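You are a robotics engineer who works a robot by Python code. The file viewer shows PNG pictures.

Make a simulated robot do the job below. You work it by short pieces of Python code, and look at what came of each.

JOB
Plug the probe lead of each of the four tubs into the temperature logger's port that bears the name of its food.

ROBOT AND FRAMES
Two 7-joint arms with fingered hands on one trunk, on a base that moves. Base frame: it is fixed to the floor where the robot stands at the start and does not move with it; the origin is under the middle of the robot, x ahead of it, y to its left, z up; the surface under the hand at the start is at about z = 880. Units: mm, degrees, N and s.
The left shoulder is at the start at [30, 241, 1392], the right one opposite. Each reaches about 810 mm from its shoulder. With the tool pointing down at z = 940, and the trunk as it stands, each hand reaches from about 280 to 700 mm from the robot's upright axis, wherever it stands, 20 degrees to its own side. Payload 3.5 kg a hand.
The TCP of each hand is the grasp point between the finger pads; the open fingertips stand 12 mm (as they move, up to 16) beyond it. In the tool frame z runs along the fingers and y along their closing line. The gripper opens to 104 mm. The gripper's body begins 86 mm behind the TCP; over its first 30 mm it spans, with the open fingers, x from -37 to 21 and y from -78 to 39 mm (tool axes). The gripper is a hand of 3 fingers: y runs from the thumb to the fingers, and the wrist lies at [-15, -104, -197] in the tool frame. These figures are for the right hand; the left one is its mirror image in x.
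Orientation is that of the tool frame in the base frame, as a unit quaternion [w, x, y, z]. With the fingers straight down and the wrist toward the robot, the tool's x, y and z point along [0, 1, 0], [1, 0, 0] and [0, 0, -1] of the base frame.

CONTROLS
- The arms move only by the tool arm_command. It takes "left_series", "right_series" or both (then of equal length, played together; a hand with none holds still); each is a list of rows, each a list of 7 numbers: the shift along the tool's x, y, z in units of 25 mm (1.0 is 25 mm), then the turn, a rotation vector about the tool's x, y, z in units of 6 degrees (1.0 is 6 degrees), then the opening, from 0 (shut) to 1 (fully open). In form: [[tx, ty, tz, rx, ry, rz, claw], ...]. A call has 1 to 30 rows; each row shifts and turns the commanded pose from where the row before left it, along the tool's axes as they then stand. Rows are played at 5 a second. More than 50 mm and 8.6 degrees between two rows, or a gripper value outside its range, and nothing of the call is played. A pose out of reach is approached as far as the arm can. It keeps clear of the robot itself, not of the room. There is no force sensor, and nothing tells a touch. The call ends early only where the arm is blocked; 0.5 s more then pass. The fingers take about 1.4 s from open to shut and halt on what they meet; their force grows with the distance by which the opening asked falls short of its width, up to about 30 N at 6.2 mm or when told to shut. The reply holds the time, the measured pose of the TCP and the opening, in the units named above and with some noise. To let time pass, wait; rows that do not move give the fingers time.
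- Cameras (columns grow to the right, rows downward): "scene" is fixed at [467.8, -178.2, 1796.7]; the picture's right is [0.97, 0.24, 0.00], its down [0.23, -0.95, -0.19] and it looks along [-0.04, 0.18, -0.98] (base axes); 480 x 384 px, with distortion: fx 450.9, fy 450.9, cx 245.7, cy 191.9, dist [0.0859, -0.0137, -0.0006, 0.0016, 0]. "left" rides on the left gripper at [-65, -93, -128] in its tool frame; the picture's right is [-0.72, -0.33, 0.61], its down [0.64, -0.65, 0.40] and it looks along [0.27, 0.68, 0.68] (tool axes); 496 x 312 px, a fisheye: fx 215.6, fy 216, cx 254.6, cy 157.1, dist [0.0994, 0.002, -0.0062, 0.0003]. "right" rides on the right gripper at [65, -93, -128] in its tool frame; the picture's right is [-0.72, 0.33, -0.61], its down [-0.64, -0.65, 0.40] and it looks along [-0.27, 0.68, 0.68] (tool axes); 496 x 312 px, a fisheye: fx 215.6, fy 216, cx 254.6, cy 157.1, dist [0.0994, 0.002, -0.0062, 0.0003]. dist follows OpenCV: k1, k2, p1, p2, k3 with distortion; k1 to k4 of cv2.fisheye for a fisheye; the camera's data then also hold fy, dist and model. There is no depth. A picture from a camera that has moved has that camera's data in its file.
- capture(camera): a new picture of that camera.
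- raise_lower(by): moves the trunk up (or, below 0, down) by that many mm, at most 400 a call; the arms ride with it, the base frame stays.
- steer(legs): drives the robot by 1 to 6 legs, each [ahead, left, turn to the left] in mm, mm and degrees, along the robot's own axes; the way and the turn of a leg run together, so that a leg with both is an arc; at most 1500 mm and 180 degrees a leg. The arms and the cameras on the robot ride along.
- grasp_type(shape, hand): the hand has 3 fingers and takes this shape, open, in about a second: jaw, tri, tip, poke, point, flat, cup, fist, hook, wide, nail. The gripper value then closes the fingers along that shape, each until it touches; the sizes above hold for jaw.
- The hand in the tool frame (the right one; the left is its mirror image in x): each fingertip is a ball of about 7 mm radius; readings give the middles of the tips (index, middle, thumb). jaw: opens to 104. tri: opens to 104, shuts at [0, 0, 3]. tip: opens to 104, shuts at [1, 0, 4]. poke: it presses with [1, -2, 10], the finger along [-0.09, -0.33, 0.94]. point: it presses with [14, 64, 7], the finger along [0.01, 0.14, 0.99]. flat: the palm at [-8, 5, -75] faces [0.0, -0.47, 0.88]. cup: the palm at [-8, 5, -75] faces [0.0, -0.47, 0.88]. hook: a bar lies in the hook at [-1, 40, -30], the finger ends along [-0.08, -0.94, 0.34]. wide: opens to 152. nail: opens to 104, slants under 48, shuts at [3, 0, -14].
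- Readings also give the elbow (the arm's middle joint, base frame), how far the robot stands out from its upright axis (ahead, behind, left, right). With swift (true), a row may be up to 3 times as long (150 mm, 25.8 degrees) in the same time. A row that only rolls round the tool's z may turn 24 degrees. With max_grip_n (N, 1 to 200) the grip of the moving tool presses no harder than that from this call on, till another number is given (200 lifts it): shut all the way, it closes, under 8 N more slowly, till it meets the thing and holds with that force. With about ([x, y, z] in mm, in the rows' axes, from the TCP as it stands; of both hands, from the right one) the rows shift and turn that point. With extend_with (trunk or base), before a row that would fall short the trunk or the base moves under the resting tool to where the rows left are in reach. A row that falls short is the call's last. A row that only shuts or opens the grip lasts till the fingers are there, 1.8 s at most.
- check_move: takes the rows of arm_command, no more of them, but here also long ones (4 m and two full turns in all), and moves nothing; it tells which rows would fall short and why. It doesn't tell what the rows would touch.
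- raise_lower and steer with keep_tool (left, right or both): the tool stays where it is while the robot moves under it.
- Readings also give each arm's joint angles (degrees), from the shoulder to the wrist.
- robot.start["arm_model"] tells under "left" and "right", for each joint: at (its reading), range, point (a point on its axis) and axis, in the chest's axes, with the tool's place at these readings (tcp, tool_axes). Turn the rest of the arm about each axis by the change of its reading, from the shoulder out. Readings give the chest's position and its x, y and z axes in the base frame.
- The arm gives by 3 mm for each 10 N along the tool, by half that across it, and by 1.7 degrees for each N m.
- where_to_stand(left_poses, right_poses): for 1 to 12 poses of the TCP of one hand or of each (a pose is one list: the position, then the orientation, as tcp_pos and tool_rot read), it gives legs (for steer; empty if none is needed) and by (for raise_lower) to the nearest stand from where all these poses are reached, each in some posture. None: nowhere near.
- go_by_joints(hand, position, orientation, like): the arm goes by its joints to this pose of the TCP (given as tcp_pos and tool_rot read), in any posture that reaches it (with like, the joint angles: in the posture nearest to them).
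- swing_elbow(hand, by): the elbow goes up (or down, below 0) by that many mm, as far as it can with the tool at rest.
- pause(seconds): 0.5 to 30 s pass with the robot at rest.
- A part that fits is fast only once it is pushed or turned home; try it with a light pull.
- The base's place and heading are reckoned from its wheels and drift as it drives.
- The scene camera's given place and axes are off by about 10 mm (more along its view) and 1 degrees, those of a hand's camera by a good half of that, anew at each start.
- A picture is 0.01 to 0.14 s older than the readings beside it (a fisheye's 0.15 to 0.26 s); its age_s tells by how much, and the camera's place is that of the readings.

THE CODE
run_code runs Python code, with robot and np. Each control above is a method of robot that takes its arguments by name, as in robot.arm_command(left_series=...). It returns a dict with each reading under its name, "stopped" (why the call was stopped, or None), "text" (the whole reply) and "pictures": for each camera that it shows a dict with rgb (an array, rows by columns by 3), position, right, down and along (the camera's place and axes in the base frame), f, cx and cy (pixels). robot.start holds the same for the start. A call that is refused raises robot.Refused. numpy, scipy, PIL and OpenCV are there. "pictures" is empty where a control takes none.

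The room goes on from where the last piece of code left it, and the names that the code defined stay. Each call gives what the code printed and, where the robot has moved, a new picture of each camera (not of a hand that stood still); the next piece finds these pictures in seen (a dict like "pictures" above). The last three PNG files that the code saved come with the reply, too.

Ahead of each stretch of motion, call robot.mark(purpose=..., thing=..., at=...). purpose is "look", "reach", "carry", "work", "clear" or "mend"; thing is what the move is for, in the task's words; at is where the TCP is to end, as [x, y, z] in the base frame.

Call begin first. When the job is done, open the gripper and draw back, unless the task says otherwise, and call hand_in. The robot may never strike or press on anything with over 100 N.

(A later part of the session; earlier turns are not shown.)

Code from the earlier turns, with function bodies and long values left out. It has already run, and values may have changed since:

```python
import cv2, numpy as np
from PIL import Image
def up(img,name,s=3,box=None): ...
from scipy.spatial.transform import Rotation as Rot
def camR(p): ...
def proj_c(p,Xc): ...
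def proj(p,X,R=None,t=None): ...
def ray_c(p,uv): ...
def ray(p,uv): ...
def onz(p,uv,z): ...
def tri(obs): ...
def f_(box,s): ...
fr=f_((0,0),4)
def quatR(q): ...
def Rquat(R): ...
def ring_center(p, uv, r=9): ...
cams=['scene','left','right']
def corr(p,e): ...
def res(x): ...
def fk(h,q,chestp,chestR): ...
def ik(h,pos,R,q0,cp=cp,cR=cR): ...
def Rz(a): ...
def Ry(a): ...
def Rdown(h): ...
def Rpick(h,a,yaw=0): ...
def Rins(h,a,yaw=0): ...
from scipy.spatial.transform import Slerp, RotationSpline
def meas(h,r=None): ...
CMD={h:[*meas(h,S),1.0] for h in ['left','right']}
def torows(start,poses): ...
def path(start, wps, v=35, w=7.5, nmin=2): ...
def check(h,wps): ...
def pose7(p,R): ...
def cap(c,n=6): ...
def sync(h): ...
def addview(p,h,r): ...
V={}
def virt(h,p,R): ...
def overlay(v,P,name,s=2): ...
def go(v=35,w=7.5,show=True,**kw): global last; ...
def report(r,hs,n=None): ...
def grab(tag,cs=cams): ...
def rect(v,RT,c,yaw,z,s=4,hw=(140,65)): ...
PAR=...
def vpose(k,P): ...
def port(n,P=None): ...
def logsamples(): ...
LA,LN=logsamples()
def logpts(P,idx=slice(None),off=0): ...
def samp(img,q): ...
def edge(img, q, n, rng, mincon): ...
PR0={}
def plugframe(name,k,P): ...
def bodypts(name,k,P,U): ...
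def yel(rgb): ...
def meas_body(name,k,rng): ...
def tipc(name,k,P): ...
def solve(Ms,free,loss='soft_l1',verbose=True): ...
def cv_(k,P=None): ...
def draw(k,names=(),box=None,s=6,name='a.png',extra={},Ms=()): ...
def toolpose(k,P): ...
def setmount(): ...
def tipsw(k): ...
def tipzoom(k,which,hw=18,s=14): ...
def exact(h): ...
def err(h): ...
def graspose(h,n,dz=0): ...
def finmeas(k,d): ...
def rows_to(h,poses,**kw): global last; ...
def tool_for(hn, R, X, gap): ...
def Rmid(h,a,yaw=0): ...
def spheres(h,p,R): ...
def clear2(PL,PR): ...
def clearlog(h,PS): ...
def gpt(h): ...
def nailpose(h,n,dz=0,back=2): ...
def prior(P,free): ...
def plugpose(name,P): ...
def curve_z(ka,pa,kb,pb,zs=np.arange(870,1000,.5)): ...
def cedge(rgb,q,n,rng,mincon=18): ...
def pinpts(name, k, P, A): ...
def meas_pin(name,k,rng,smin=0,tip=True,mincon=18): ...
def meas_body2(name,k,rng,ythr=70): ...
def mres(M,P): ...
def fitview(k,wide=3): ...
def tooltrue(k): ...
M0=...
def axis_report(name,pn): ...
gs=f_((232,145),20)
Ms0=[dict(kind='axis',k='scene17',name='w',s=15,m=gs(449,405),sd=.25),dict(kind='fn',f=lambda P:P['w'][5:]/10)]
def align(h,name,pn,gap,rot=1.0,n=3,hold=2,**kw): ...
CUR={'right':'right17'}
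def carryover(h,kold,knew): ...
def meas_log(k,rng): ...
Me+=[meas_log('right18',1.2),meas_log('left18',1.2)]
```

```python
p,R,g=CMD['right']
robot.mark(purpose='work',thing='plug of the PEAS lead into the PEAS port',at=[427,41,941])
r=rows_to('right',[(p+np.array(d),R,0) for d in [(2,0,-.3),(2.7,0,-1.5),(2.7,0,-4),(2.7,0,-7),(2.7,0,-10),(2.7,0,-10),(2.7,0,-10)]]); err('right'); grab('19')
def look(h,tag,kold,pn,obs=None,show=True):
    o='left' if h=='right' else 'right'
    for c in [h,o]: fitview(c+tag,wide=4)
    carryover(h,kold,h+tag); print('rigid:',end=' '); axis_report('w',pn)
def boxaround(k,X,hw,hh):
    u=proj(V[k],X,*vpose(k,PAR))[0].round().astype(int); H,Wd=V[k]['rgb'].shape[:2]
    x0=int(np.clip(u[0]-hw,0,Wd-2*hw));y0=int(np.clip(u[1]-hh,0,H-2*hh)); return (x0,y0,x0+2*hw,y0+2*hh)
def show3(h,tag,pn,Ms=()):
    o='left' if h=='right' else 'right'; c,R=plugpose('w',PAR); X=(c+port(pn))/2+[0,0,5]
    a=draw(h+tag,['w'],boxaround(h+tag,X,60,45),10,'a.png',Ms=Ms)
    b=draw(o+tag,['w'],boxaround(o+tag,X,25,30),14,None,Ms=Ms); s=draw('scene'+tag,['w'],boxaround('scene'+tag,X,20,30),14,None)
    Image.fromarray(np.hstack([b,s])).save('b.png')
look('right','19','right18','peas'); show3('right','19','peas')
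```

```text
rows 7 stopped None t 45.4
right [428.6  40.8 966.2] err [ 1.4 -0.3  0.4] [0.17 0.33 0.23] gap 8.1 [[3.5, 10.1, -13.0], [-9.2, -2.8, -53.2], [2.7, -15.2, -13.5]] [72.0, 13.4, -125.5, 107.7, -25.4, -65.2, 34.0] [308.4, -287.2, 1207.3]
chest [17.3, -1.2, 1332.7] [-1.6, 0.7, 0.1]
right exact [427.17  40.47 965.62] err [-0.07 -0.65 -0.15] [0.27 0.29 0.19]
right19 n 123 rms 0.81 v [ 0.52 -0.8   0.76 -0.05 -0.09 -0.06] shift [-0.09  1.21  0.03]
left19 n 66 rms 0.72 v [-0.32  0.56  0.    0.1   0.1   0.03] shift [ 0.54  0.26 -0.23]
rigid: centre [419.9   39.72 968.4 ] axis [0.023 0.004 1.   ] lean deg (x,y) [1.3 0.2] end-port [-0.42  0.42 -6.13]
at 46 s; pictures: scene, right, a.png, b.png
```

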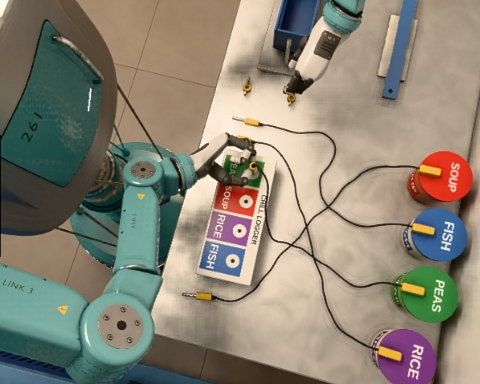

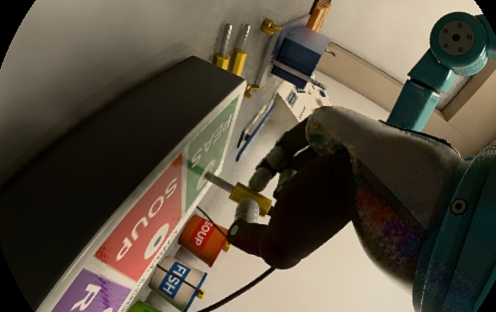

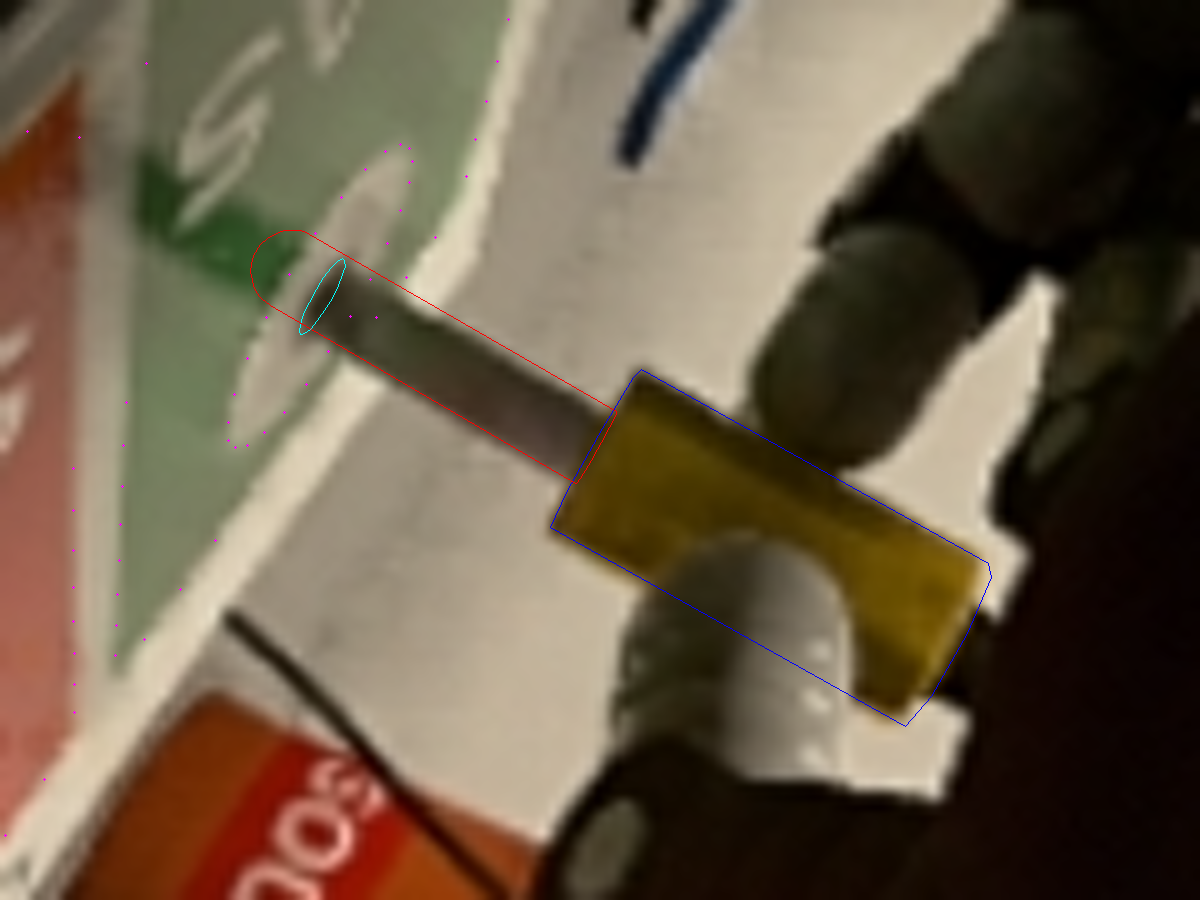

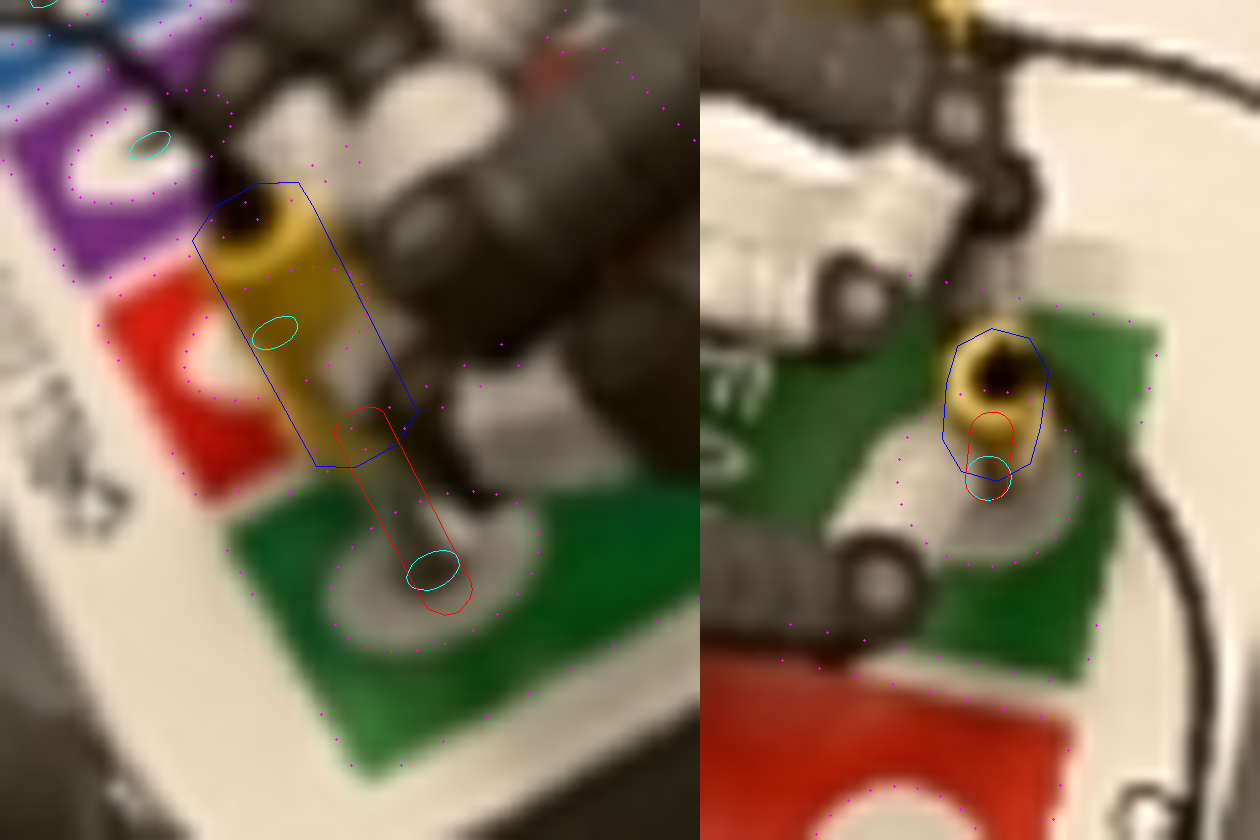

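```python
p,R,g=CMD['right']
r=rows_to('right',[(p+np.array([.1,-.3,-z]),R,0) for z in (3,8,13,18,22,25,26,26,26)],max_grip_n=10); err('right'); grab('20')
look('right','20','right19','peas'); show3('right','20','peas')
```

```text
rows 9 stopped None t 47.4
right [428.3  42.  942.4] err [1.  1.2 2.6] [ 0.08 -0.18  0.18] gap 6.7 [[3.1, 9.7, -13.6], [-9.6, -1.8, -58.0], [0.9, -13.7, -14.9]] [66.5, 14.2, -123.1, 103.2, -29.5, -62.5, 32.5] [300.2, -288.0, 1187.4]
chest [18.1, -0.2, 1332.6] [-1.6, 0.7, 0.1]
right exact [428.68  41.58 943.91] err [1.33 0.76 4.14] [ 0.08 -0.07  0.1 ]
right20 n 22 rms 1.15 v [-0.93 -1.23 -1.07  0.03  0.11 -0.37] shift [-1.26 -0.32 -1.35]
left20 n 81 rms 0.39 v [-0.4   1.4  -0.46 -0.05  0.08  0.09] shift [ 1.    1.1  -0.37]
rigid: centre [419.91  39.76 945.81] axis [0.011 0.009 1.   ] lean deg (x,y) [0.7 0.5] end-port [  0.11   0.21 -28.73]
at 47 s; pictures: scene, right, a.png, b.png
```

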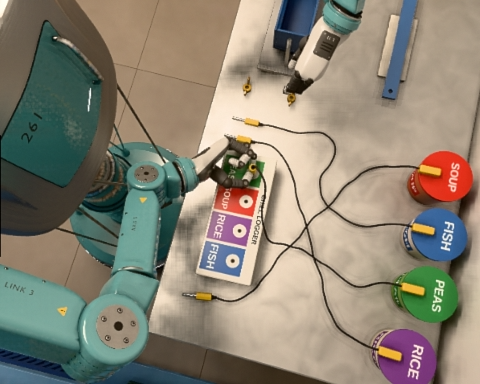

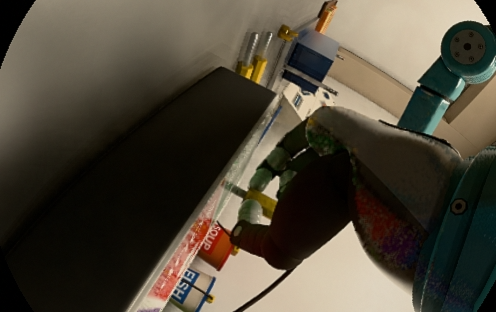

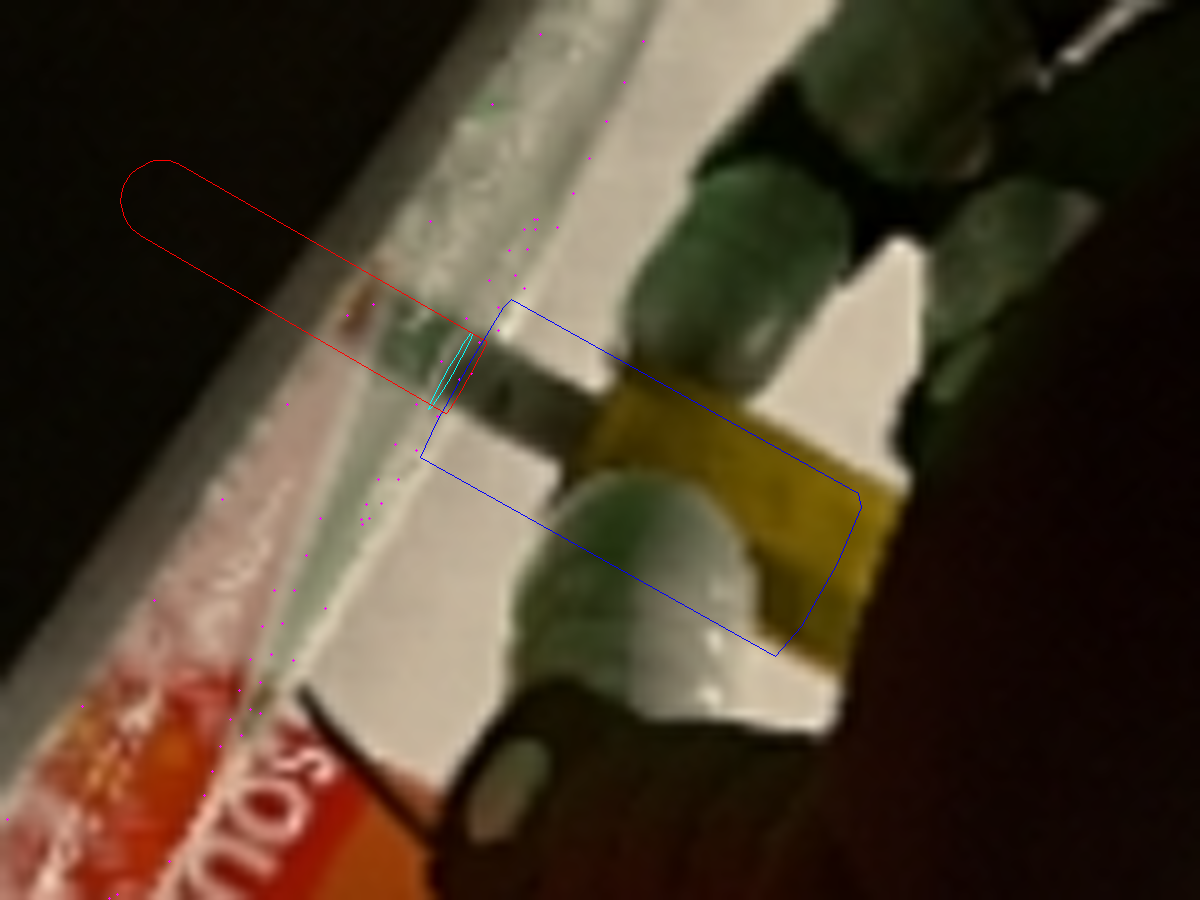

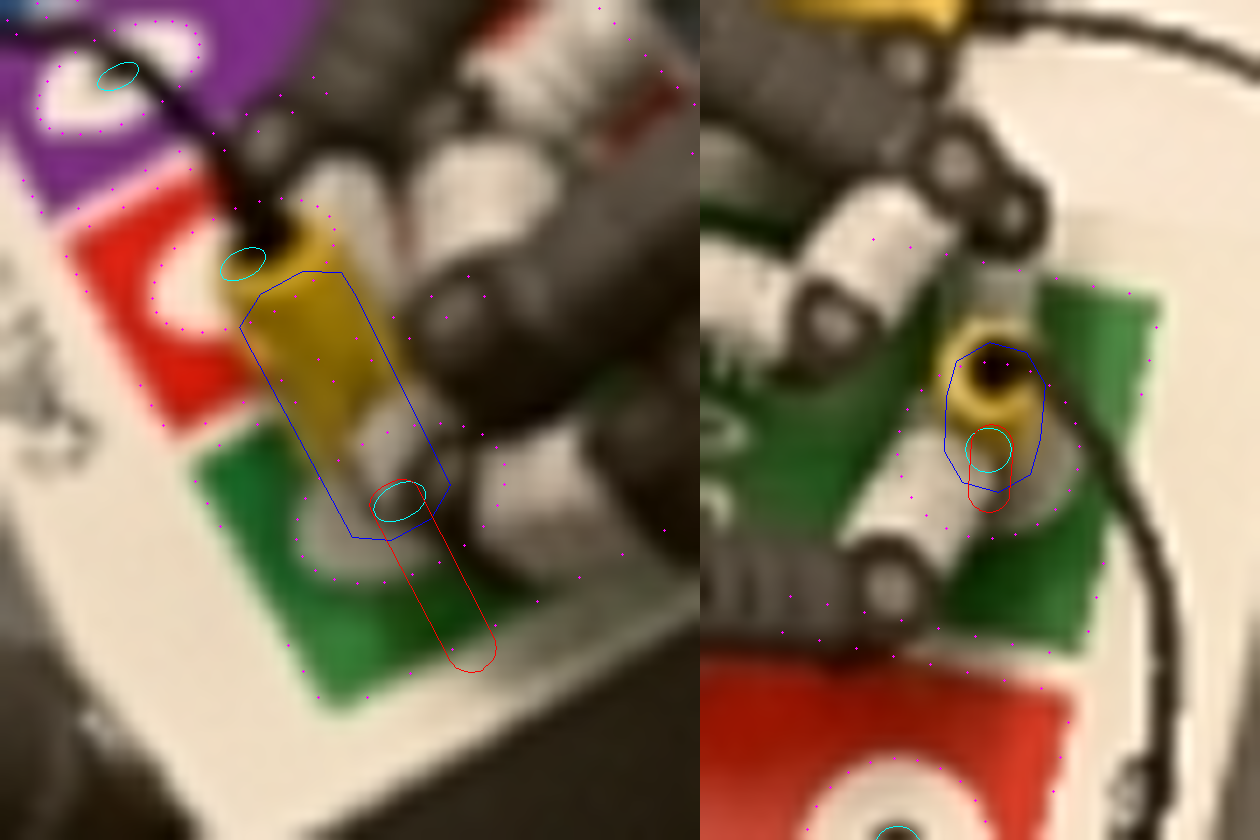

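```python
PAR['v_right20']=PAR['v_right19'].copy()
tp,tR=tooltrue('right20'); mid=tp+tR@(V['right20']['tips'][0]+V['right20']['tips'][2])/2; print(mid,port('peas'))
p,R,g=CMD['right']; e0=np.array([-.07,-.65,-.15])   # free-air error just before
off=tp-toolpose('right20',PAR)[0]                       # logger-fitted minus arm's own reckoning
want=port('peas')+[0,0,11+20]
p2=want-R@np.array([2.5,-1.5,-14])-off-e0; print(p2-p,off)
robot.mark(purpose='work',thing='plug of the PEAS lead into the PEAS port',at=p2.round().tolist())
r=rows_to('right',[(p+[0,0,4],R,.21),(p+[0,0,4],R,.21),((p+p2)/2+[0,0,2],R,.21),(p2,R,.21),(p2,R,.21),(p2,R,.21),(p2,R,.21)]); err('right'); grab('21')
for c in ['right','left']: fitview(c+'21',wide=4)
def seat(pn,depth):
    PR0['w']=np.array([[0,0,1.],[0,1,0],[-1,0,0]]).T; PAR['w']=np.r_[port(pn)+[0,0,45.1-depth],0,0,0]
seat('peas',19); show3('right','21','peas')
tp,tR=tooltrue('right21'); print([(tp+tR@t-port('peas')).round(1) for t in V['right21']['tips']])
```

```text
[414.75670441  40.86620407 947.46132971] [419.29210158  39.13827598 929.44113397]
[ 5.88607822 -0.78364786 17.84205912] [ 0.03994155  1.00947829 -0.08842036]
rows 7 stopped None t 49.0
right [432.1  38.6 958. ] err [-1.1 -1.4  0.4] [-0.08  0.08  0.21] gap 22.0 [[1.9, 19.0, -13.0], [-8.4, -4.2, -48.1], [1.8, -18.5, -14.4]] [68.3, 15.2, -122.1, 105.5, -27.3, -62.4, 31.0] [304.0, -294.9, 1195.9]
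chest [18.6, -0.2, 1331.9] [-1.6, 0.7, 0.1]
right exact [432.48  38.99 957.81] err [-0.75 -1.04  0.19] [-0.05  0.01  0.1 ]
right21 n 89 rms 0.84 v [-0.39 -1.22  1.27 -0.02 -0.02 -0.02] shift [ 0.3   1.48 -1.  ]
left21 n 53 rms 0.44 v [-1.1   1.54 -0.38 -0.01  0.13  0.05] shift [ 1.69  0.91 -0.29]
[array([ 0.8, 20.5, 29.2]), array([-27.8,  -1.1,  53.5]), array([ -0.5, -16.9,  32.4])]
at 49 s; pictures: scene, right, a.png, b.png
```

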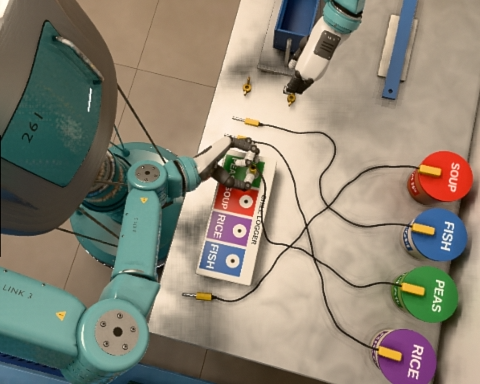

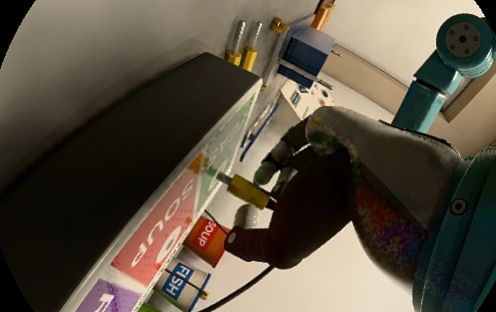

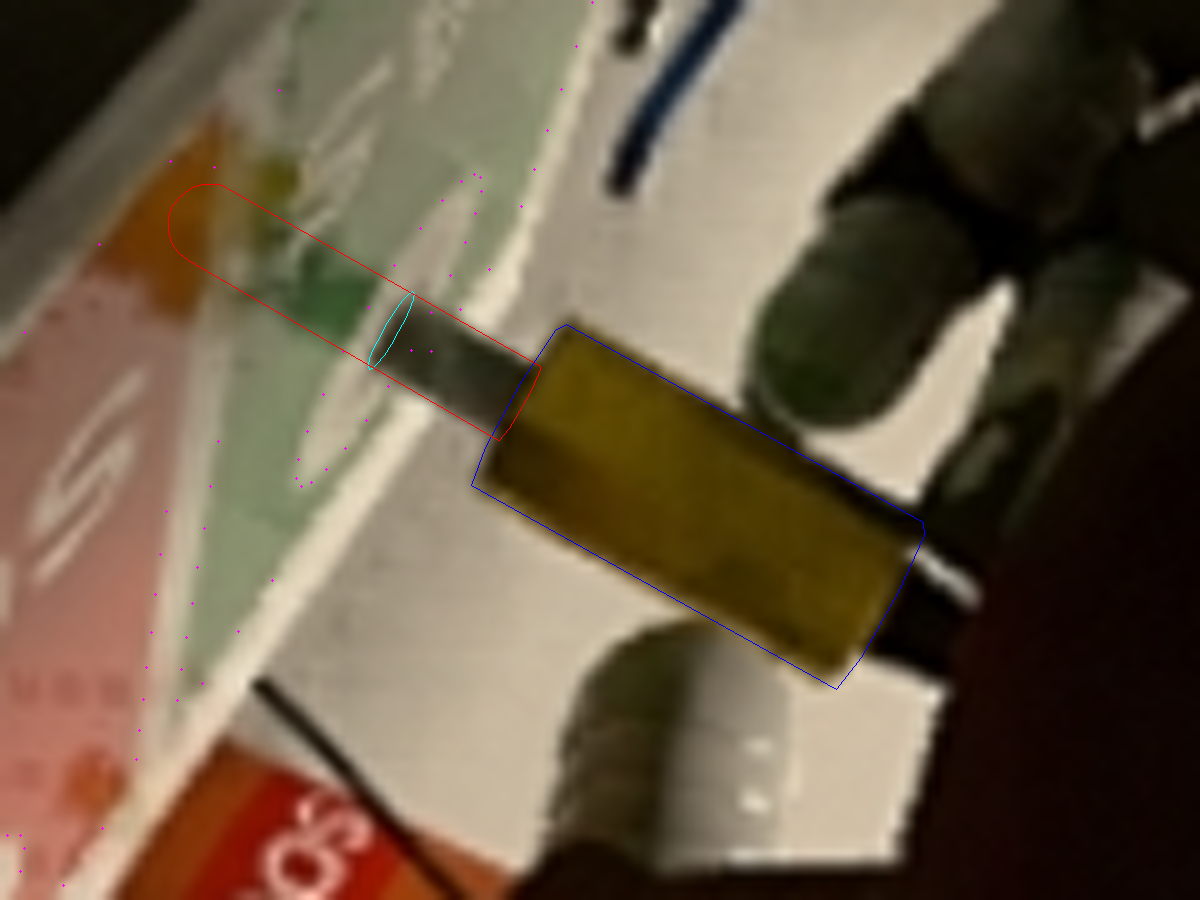

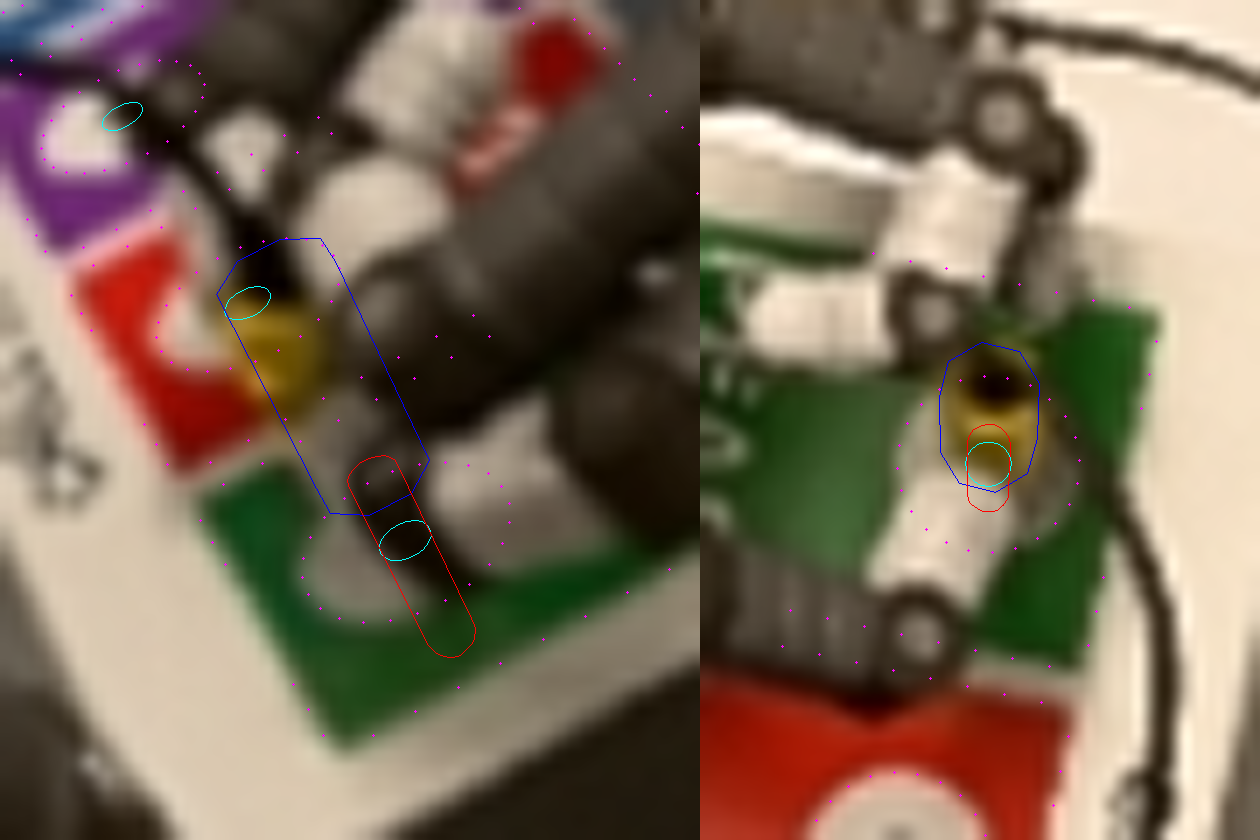

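```python
def Rx(a): return Rot.from_euler('x',a,degrees=True).as_matrix()
p,R,g=CMD['right']; m=p+R@[2.5,-1.5,-14]; R2=Rx(3.8)@R; p2=m+[0,-.3,0]-R2@[2.5,-1.5,-14]
r=rows_to('right',[(p2,R2,.21),(p2,R2,0),(p2,R2,0)],max_grip_n=30); e1=err('right')
r=rows_to('right',[(p2+[0,0,-z],R2,0) for z in (4,8,12,15,17,18,18)]); err('right'); grab('22')
PAR['v_right22']=PAR['v_right21'].copy(); fitview('left22',4)
seat('peas',30); show3('right','22','peas')
tp,tR=tooltrue('right22'); print([(tp+tR@t-port('peas')).round(1) for t in V['right22']['tips']])
```

```text
rows 3 stopped None t 51.3
right [434.5  39.2 958.6] err [ 1.3 -0.7  0.9] [-0.26  0.13  0.16] gap 8.5 [[3.1, 10.6, -13.9], [-9.9, -2.6, -58.2], [2.6, -12.6, -16.5]] [66.8, 16.6, -121.3, 105.0, -31.7, -61.0, 34.7] [296.3, -305.3, 1190.5]
chest [18.5, -0.3, 1332.0] [-1.6, 0.7, 0.1]
right exact [433.12  40.67 957.89] err [-0.11  0.74  0.19] [-0.14  0.14  0.16]
rows 7 stopped None t 52.8
right [433.6  40.4 946.7] err [0.4 0.5 7. ] [ 0.09 -0.03  0.26] gap 8.6 [[3.3, 10.3, -13.9], [-9.9, -2.6, -58.2], [1.4, -12.5, -16.4]] [65.4, 15.9, -122.0, 102.2, -33.9, -60.2, 36.8] [294.1, -299.3, 1181.9]
chest [16.5, -1.5, 1332.6] [-1.6, 0.7, 0.1]
right exact [432.54  40.26 945.9 ] err [-0.7   0.32  6.2 ] [0.2  0.03 0.26]
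left22 n 73 rms 0.66 v [-0.07  1.09 -1.37 -0.09  0.02  0.09] shift [0.54 1.63 0.37]
[array([-0.5, 12.9, 17.8]), array([-36.5,  -0.1,  46.7]), array([-2.1, -9.9, 20.4])]
at 53 s; pictures: scene, right, a.png, b.png
```

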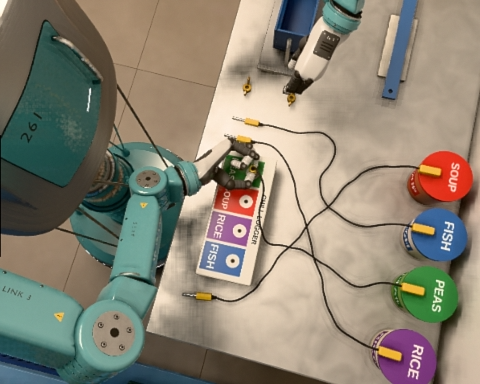

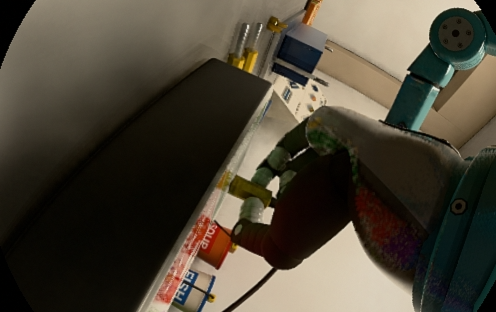

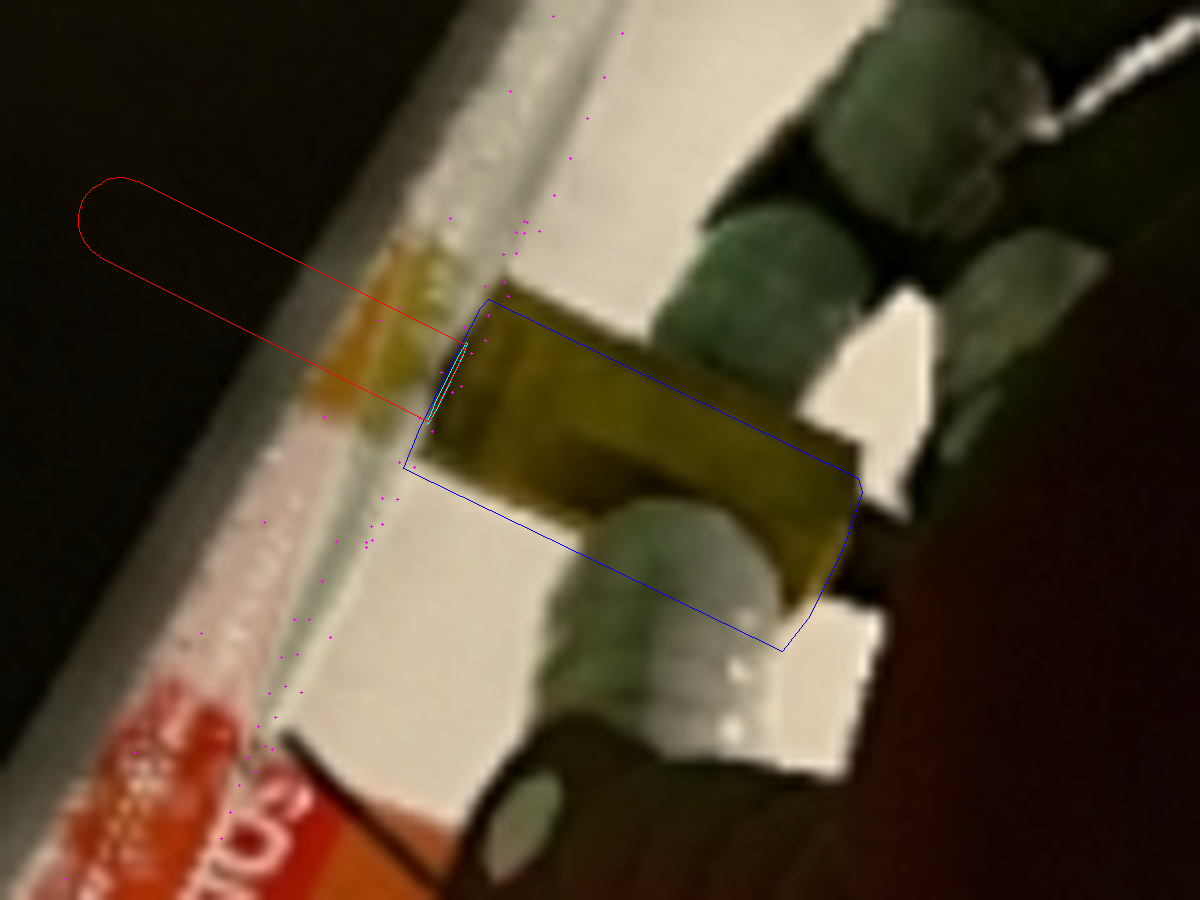

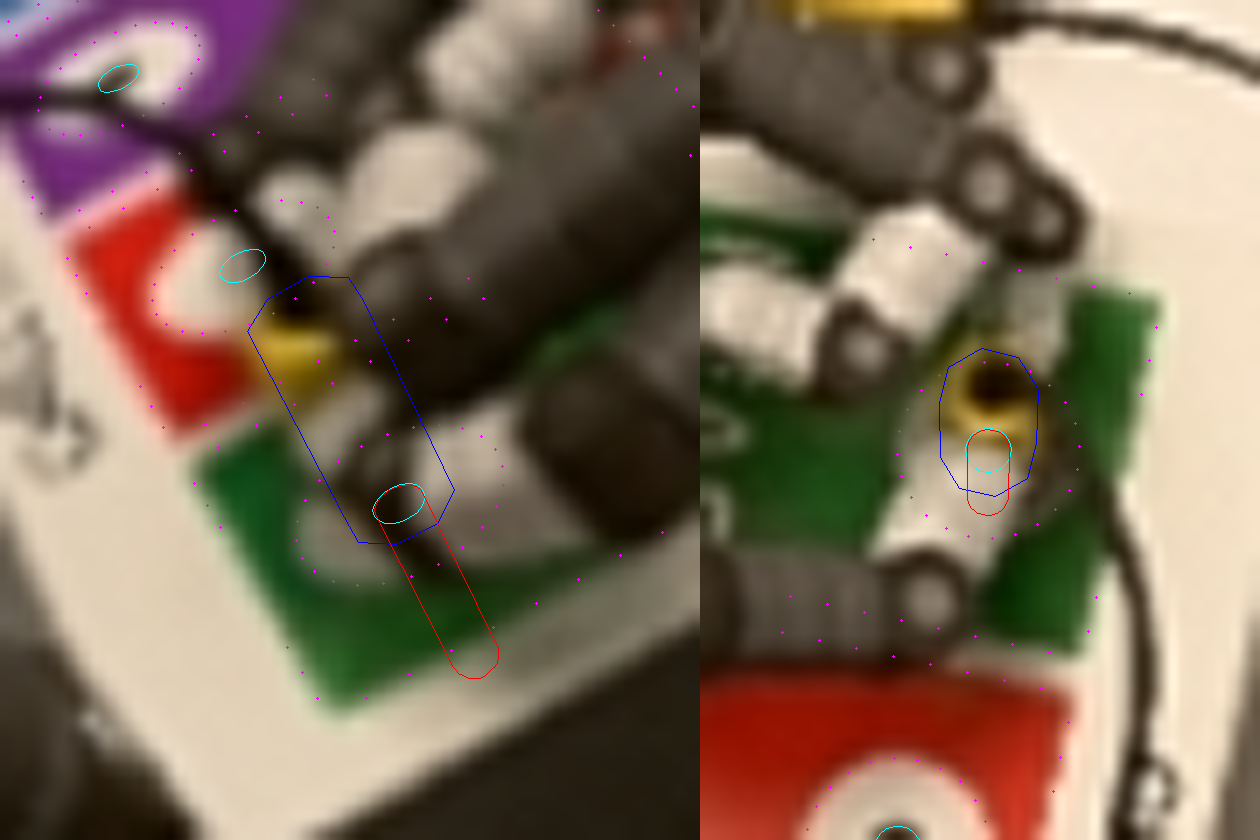

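```python
p,R,g=CMD['right']
robot.mark(purpose='work',thing='light pull on the PEAS plug',at=(p+[0,0,11]).round().tolist())
r=rows_to('right',[(p+[0,0,z],R,0) for z in (4,6,6,8,10,11,11)],max_grip_n=4); err('right'); grab('23')
PAR['v_right23']=PAR['v_right21'].copy(); fitview('left23',4)
seat('peas',30); show3('right','23','peas')
tp,tR=tooltrue('right23'); print([(tp+tR@t-port('peas')).round(1) for t in V['right23']['tips']])
```

```text
rows 7 stopped None t 54.7
right [434.5  39.7 950.9] err [ 1.3 -0.2  0.2] [-0.1  -0.03  0.13] gap 9.2 [[4.0, 11.6, -13.6], [-8.4, -3.3, -56.1], [2.8, -13.9, -14.5]] [65.9, 16.2, -121.7, 103.3, -33.0, -60.6, 35.7] [294.4, -302.7, 1183.3]
chest [16.5, 0.2, 1332.7] [-1.6, 0.7, 0.1]
right exact [433.35  40.69 950.17] err [ 0.12  0.76 -0.53] [-0.09  0.02  0.25]
left23 n 76 rms 0.48 v [ 0.16  0.45 -0.59  0.1   0.24  0.07] shift [0.06 0.75 0.11]
[array([ 0.3, 14.6, 21.2]), array([-34.4,  -0.2,  48.8]), array([ -0.1, -10.9,  22.7])]
at 55 s; pictures: scene, right, a.png, b.png
```

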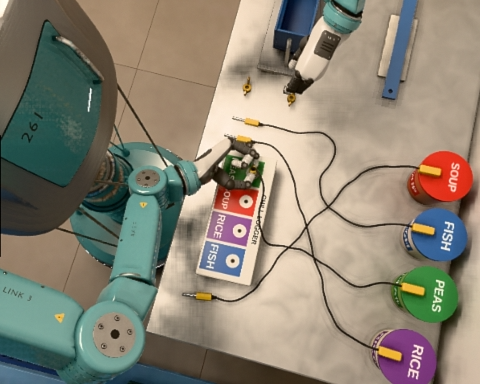

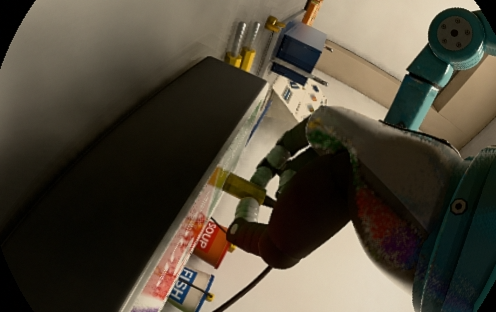

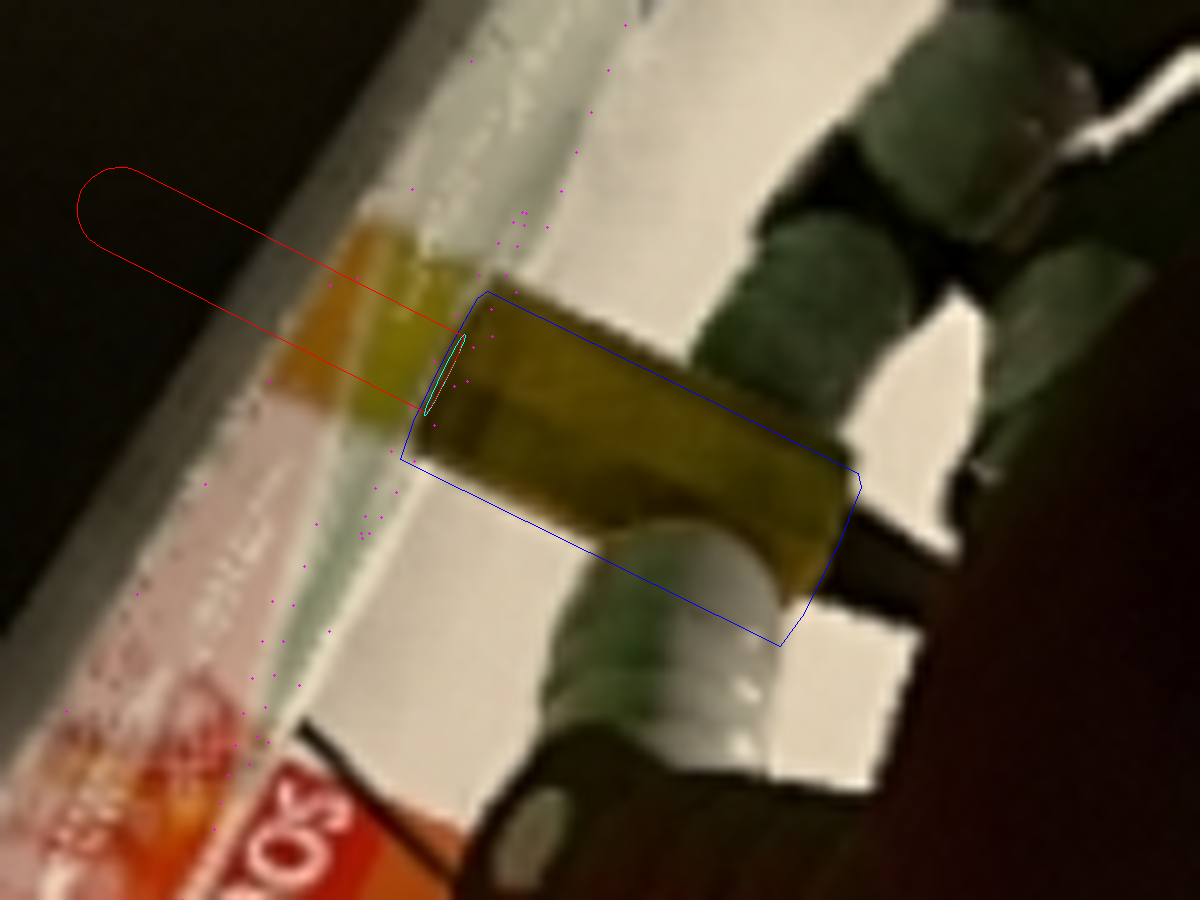

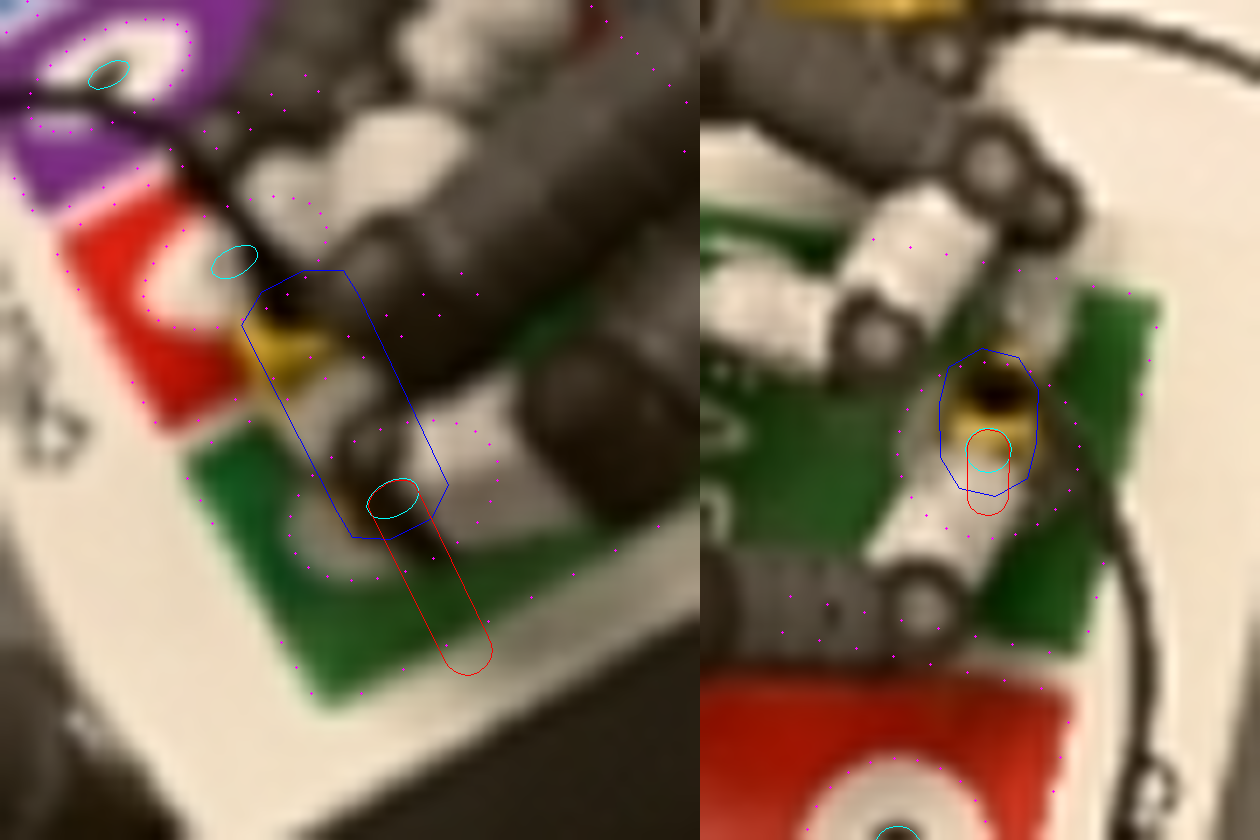

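```python
zl=PAR['log'][2]
for n,k,uv in [('nr','right2',f_((150,55),6)(370,478)),('nr','right3',f_((170,100),7)(597,18)),('nl','left2',f_((205,65),6)(672,420)),('fl','left2',f_((205,65),6)(325,628)),('fr','left2',f_((205,65),6)(40,178)),('fr','right0',fr(374,864))]:
    X=onz(cv_(k),uv,zl); print(n,X.round(1),(Rz(PAR['log'][3]).T@(X-PAR['log'][:3])).round(1))
def findplug(name,k,uvc,uvt):
    za=PAR['zt'][0]+6.5; c=onz(cv_(k),uvc,za); t=onz(cv_(k),uvt,za); PAR[name]=np.array([c[0],c[1],np.degrees(np.arctan2(c[1]-t[1],c[0]-t[0]))])
    for rng in [2,1.3]: solve([meas_body(name,k,rng),dict(kind='tip',k=k,name=name,m=np.array(uvt),sd=.7)],[name],verbose=rng<2)
findplug('p3','scene23',(203.5,296.5),(183.5,294))
findplug('p2','scene18',(243.5,139),(226,134.5)) if False else None
draw('scene23',['p3'],(170,250,270,320),10,'a.png')
# index knuckles of the unslanted pinch (view 2)
tp,tR=toolpose('right2',PAR); gs2=f_((205,295),12); gr2=f_((150,55),6); gl2=f_((170,40),14)
for n,o in {'idxPIP screw':[('scene2',gs2(283,187)),('right2',gr2(778,512))],'outer':[('scene2',gs2(295,148)),('right2',gr2(775,505))]}.items():
    X,e=tri([(cv_(k),uv) for k,uv in o]); print(n,(tR.T@(X-tp)).round(1),e)
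up(V['scene23']['rgb'],'b.png',4,(140,60,480,384))
```

```text
nr [ 363.1 -184.4  929.4] [ -62.9 -131.6    0. ]
nr [ 361.9 -185.5  929.4] [ -64.2 -132.7    0. ]
nl [354.4  76.5 929.4] [-63.7 129.5   0. ]
fl [446.5  82.1 929.4] [ 28.5 132.2   0. ]
fr [ 467.7 -176.8  929.4] [  41.9 -127.2    0. ]
fr [ 467.6 -178.1  929.4] [  41.7 -128.5    0. ]
p3 [ 386.35 -220.65    8.56] [1.39 0.32 1.32]
idxPIP screw [ 10.6  39.3 -35. ] [array([0., 0.]), array([-0.1, -0. ])]
outer [  9.1  44.8 -31.6] [array([-0.3, -0.1]), array([0.5, 0.2])]
at 55 s; pictures: a.png, b.png
```

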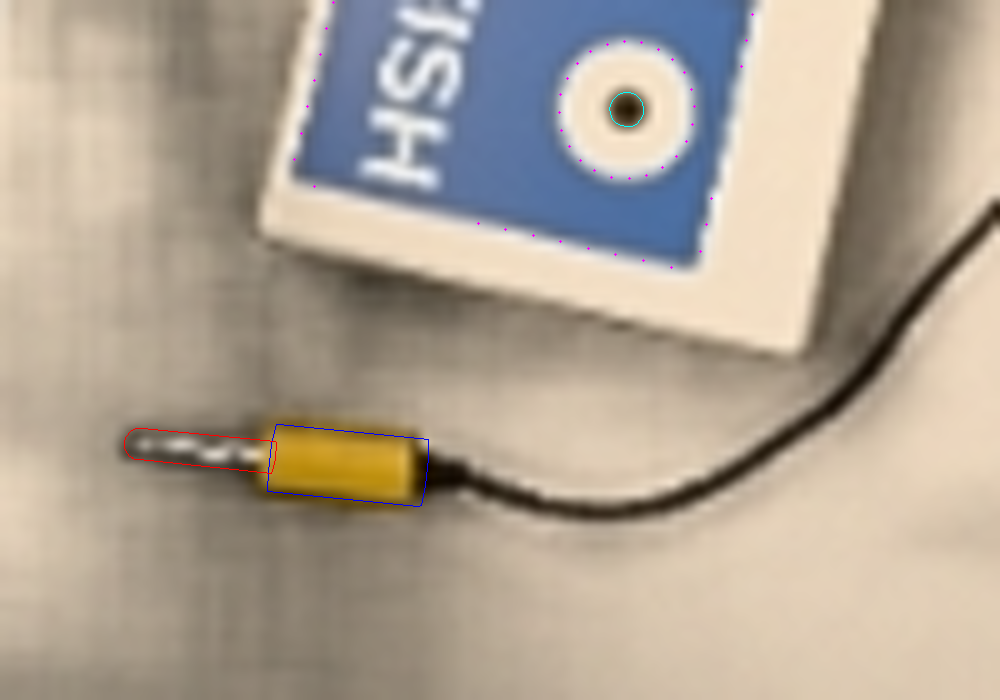

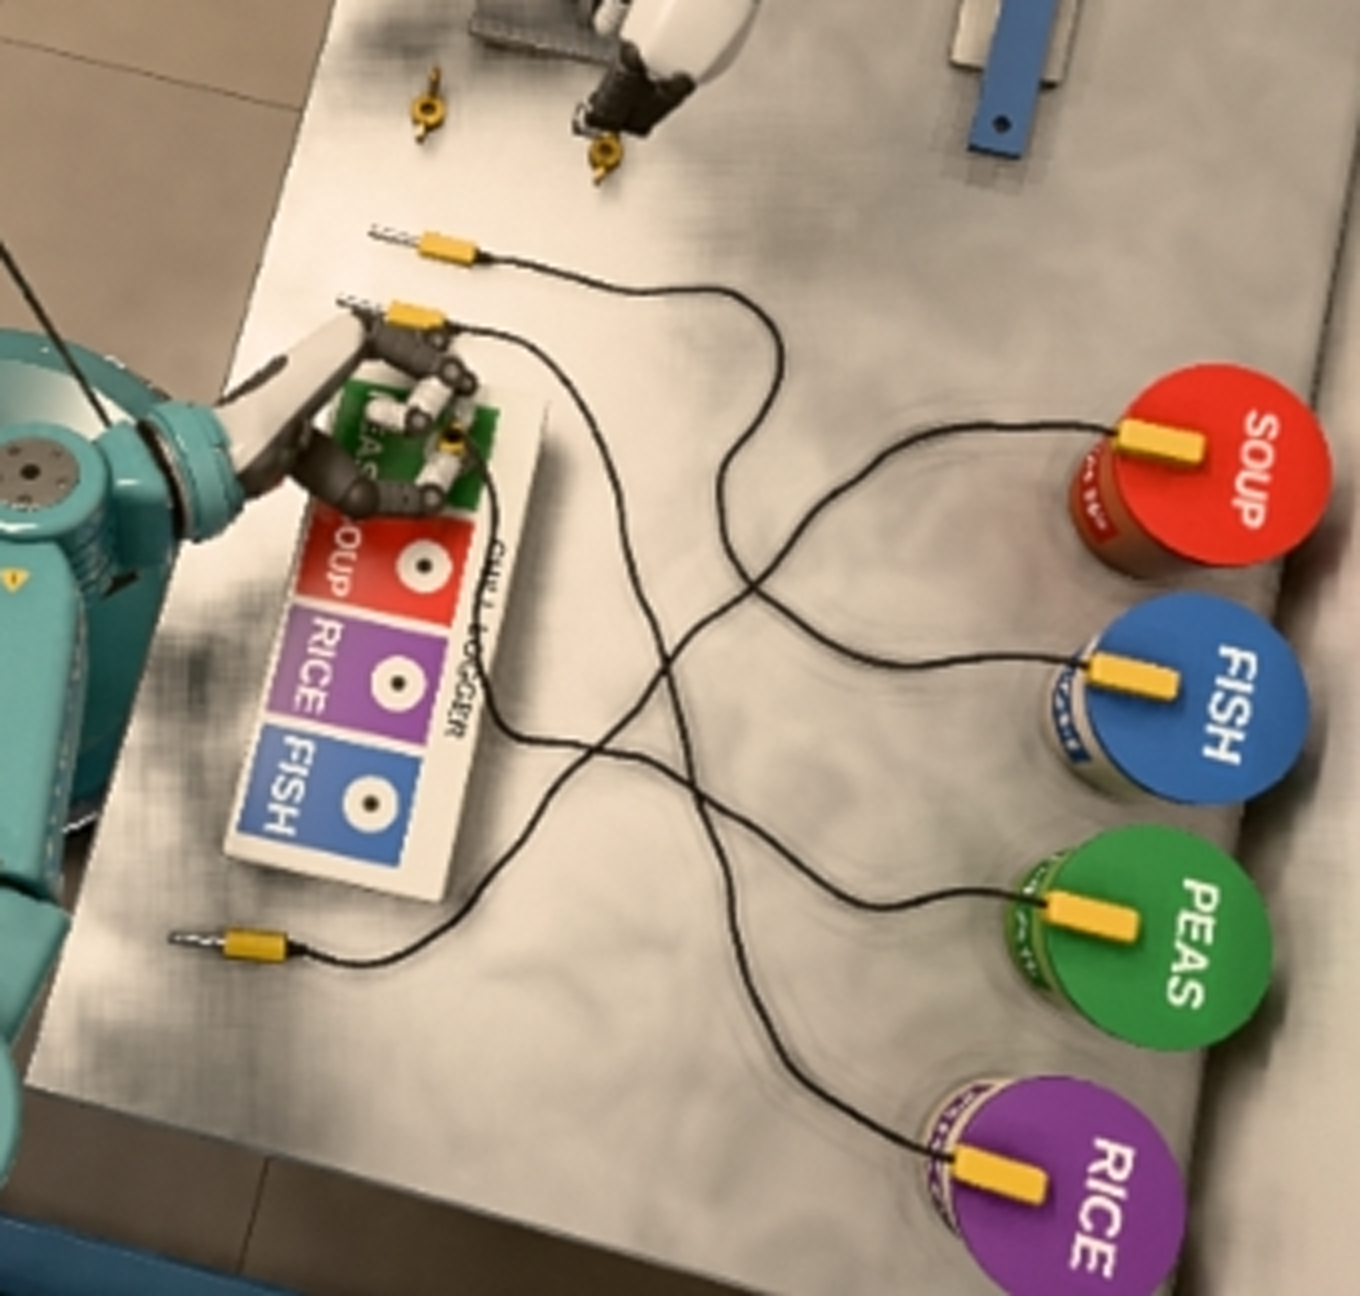

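```python
TILT=27
def mir(h): return np.array([-1,1,1]) if h=='left' else np.ones(3)
def hookpose(h,n,side,dz,yaw,along=3):
    # index ball (unslanted, opening .5) 'side' mm on the logger's side of the plug's axis, dz above the table
    c,Rp=plugpose(n,PAR); s=1 if h=='right' else -1
    X=c+Rp[:,0]*along+Rp[:,1]*s*side; X[2]=PAR['zt'][0]+dz; R=Rpick(h,TILT,s*yaw); return X-R@np.array([0,32.5,4]),R
hp,hR=hookpose('right','p3',17,34,-20); print(hp)
p,R,g=CMD['right']
SL=Slerp([0,1],Rot.from_matrix([R,hR]))
w1=[(p,R,.25),(p+[-8,0,5],R,.27)]
wps=[(p+[-32,-8,32],SL(.06).as_matrix(),.3),(np.array([385,-110,1005.]),SL(.5).as_matrix(),.4),(hp+[3,8,45],SL(.93).as_matrix(),.5),(hp,hR,.5)]
ps=w1+path(w1[-1],wps); print(len(ps),clearlog('right',ps)); print(check('right',ps))
def clearplug(h,PS,pn):
    out=[]
    for a in PS:
        A,ra=spheres(h,*a[:2]); Z=np.clip(A[:,2],930,1005); out.append((np.linalg.norm(np.c_[A[:,:2]-port(pn)[:2],A[:,2]-Z],axis=1)-ra-7).min())
    return np.round(out)
print(clearplug('right',ps,'peas'))
a=hookpose('right','p3',16,11,-20); b=hookpose('right','p3',-15,11,-5); PAR['tmp']=PAR['p3']+[3,-28,8]; c_=nailpose('right','tmp')
print(check('right',ps+[(*a,.5),(*b,.5),(c_[0]+[0,0,17],c_[1],.27),(*c_,.27)]))
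```

```text
[ 377.38135831 -234.55601651  918.41118737]
17 [14. 19. 34. 50. 58. 64. 68. 71. 73. 73. 70. 66. 57. 49. 40. 28. 18.]
every row is in reach
right fingertips at the last pose, as now bent (base frame): [[384.0, -225.0, 932.0], [408.0, -249.0, 964.0], [377.0, -249.0, 933.0]]
[  4.   4.   9.  15.  19.  35.  53.  72.  94. 114. 136. 158. 179. 196.
 207. 213. 214.]
every row is in reach
right fingertips at the last pose, as now bent (base frame): [[386.0, -238.0, 890.0], [420.0, -243.0, 922.0], [395.0, -262.0, 891.0]]
at 55 s; pictures: scene
```

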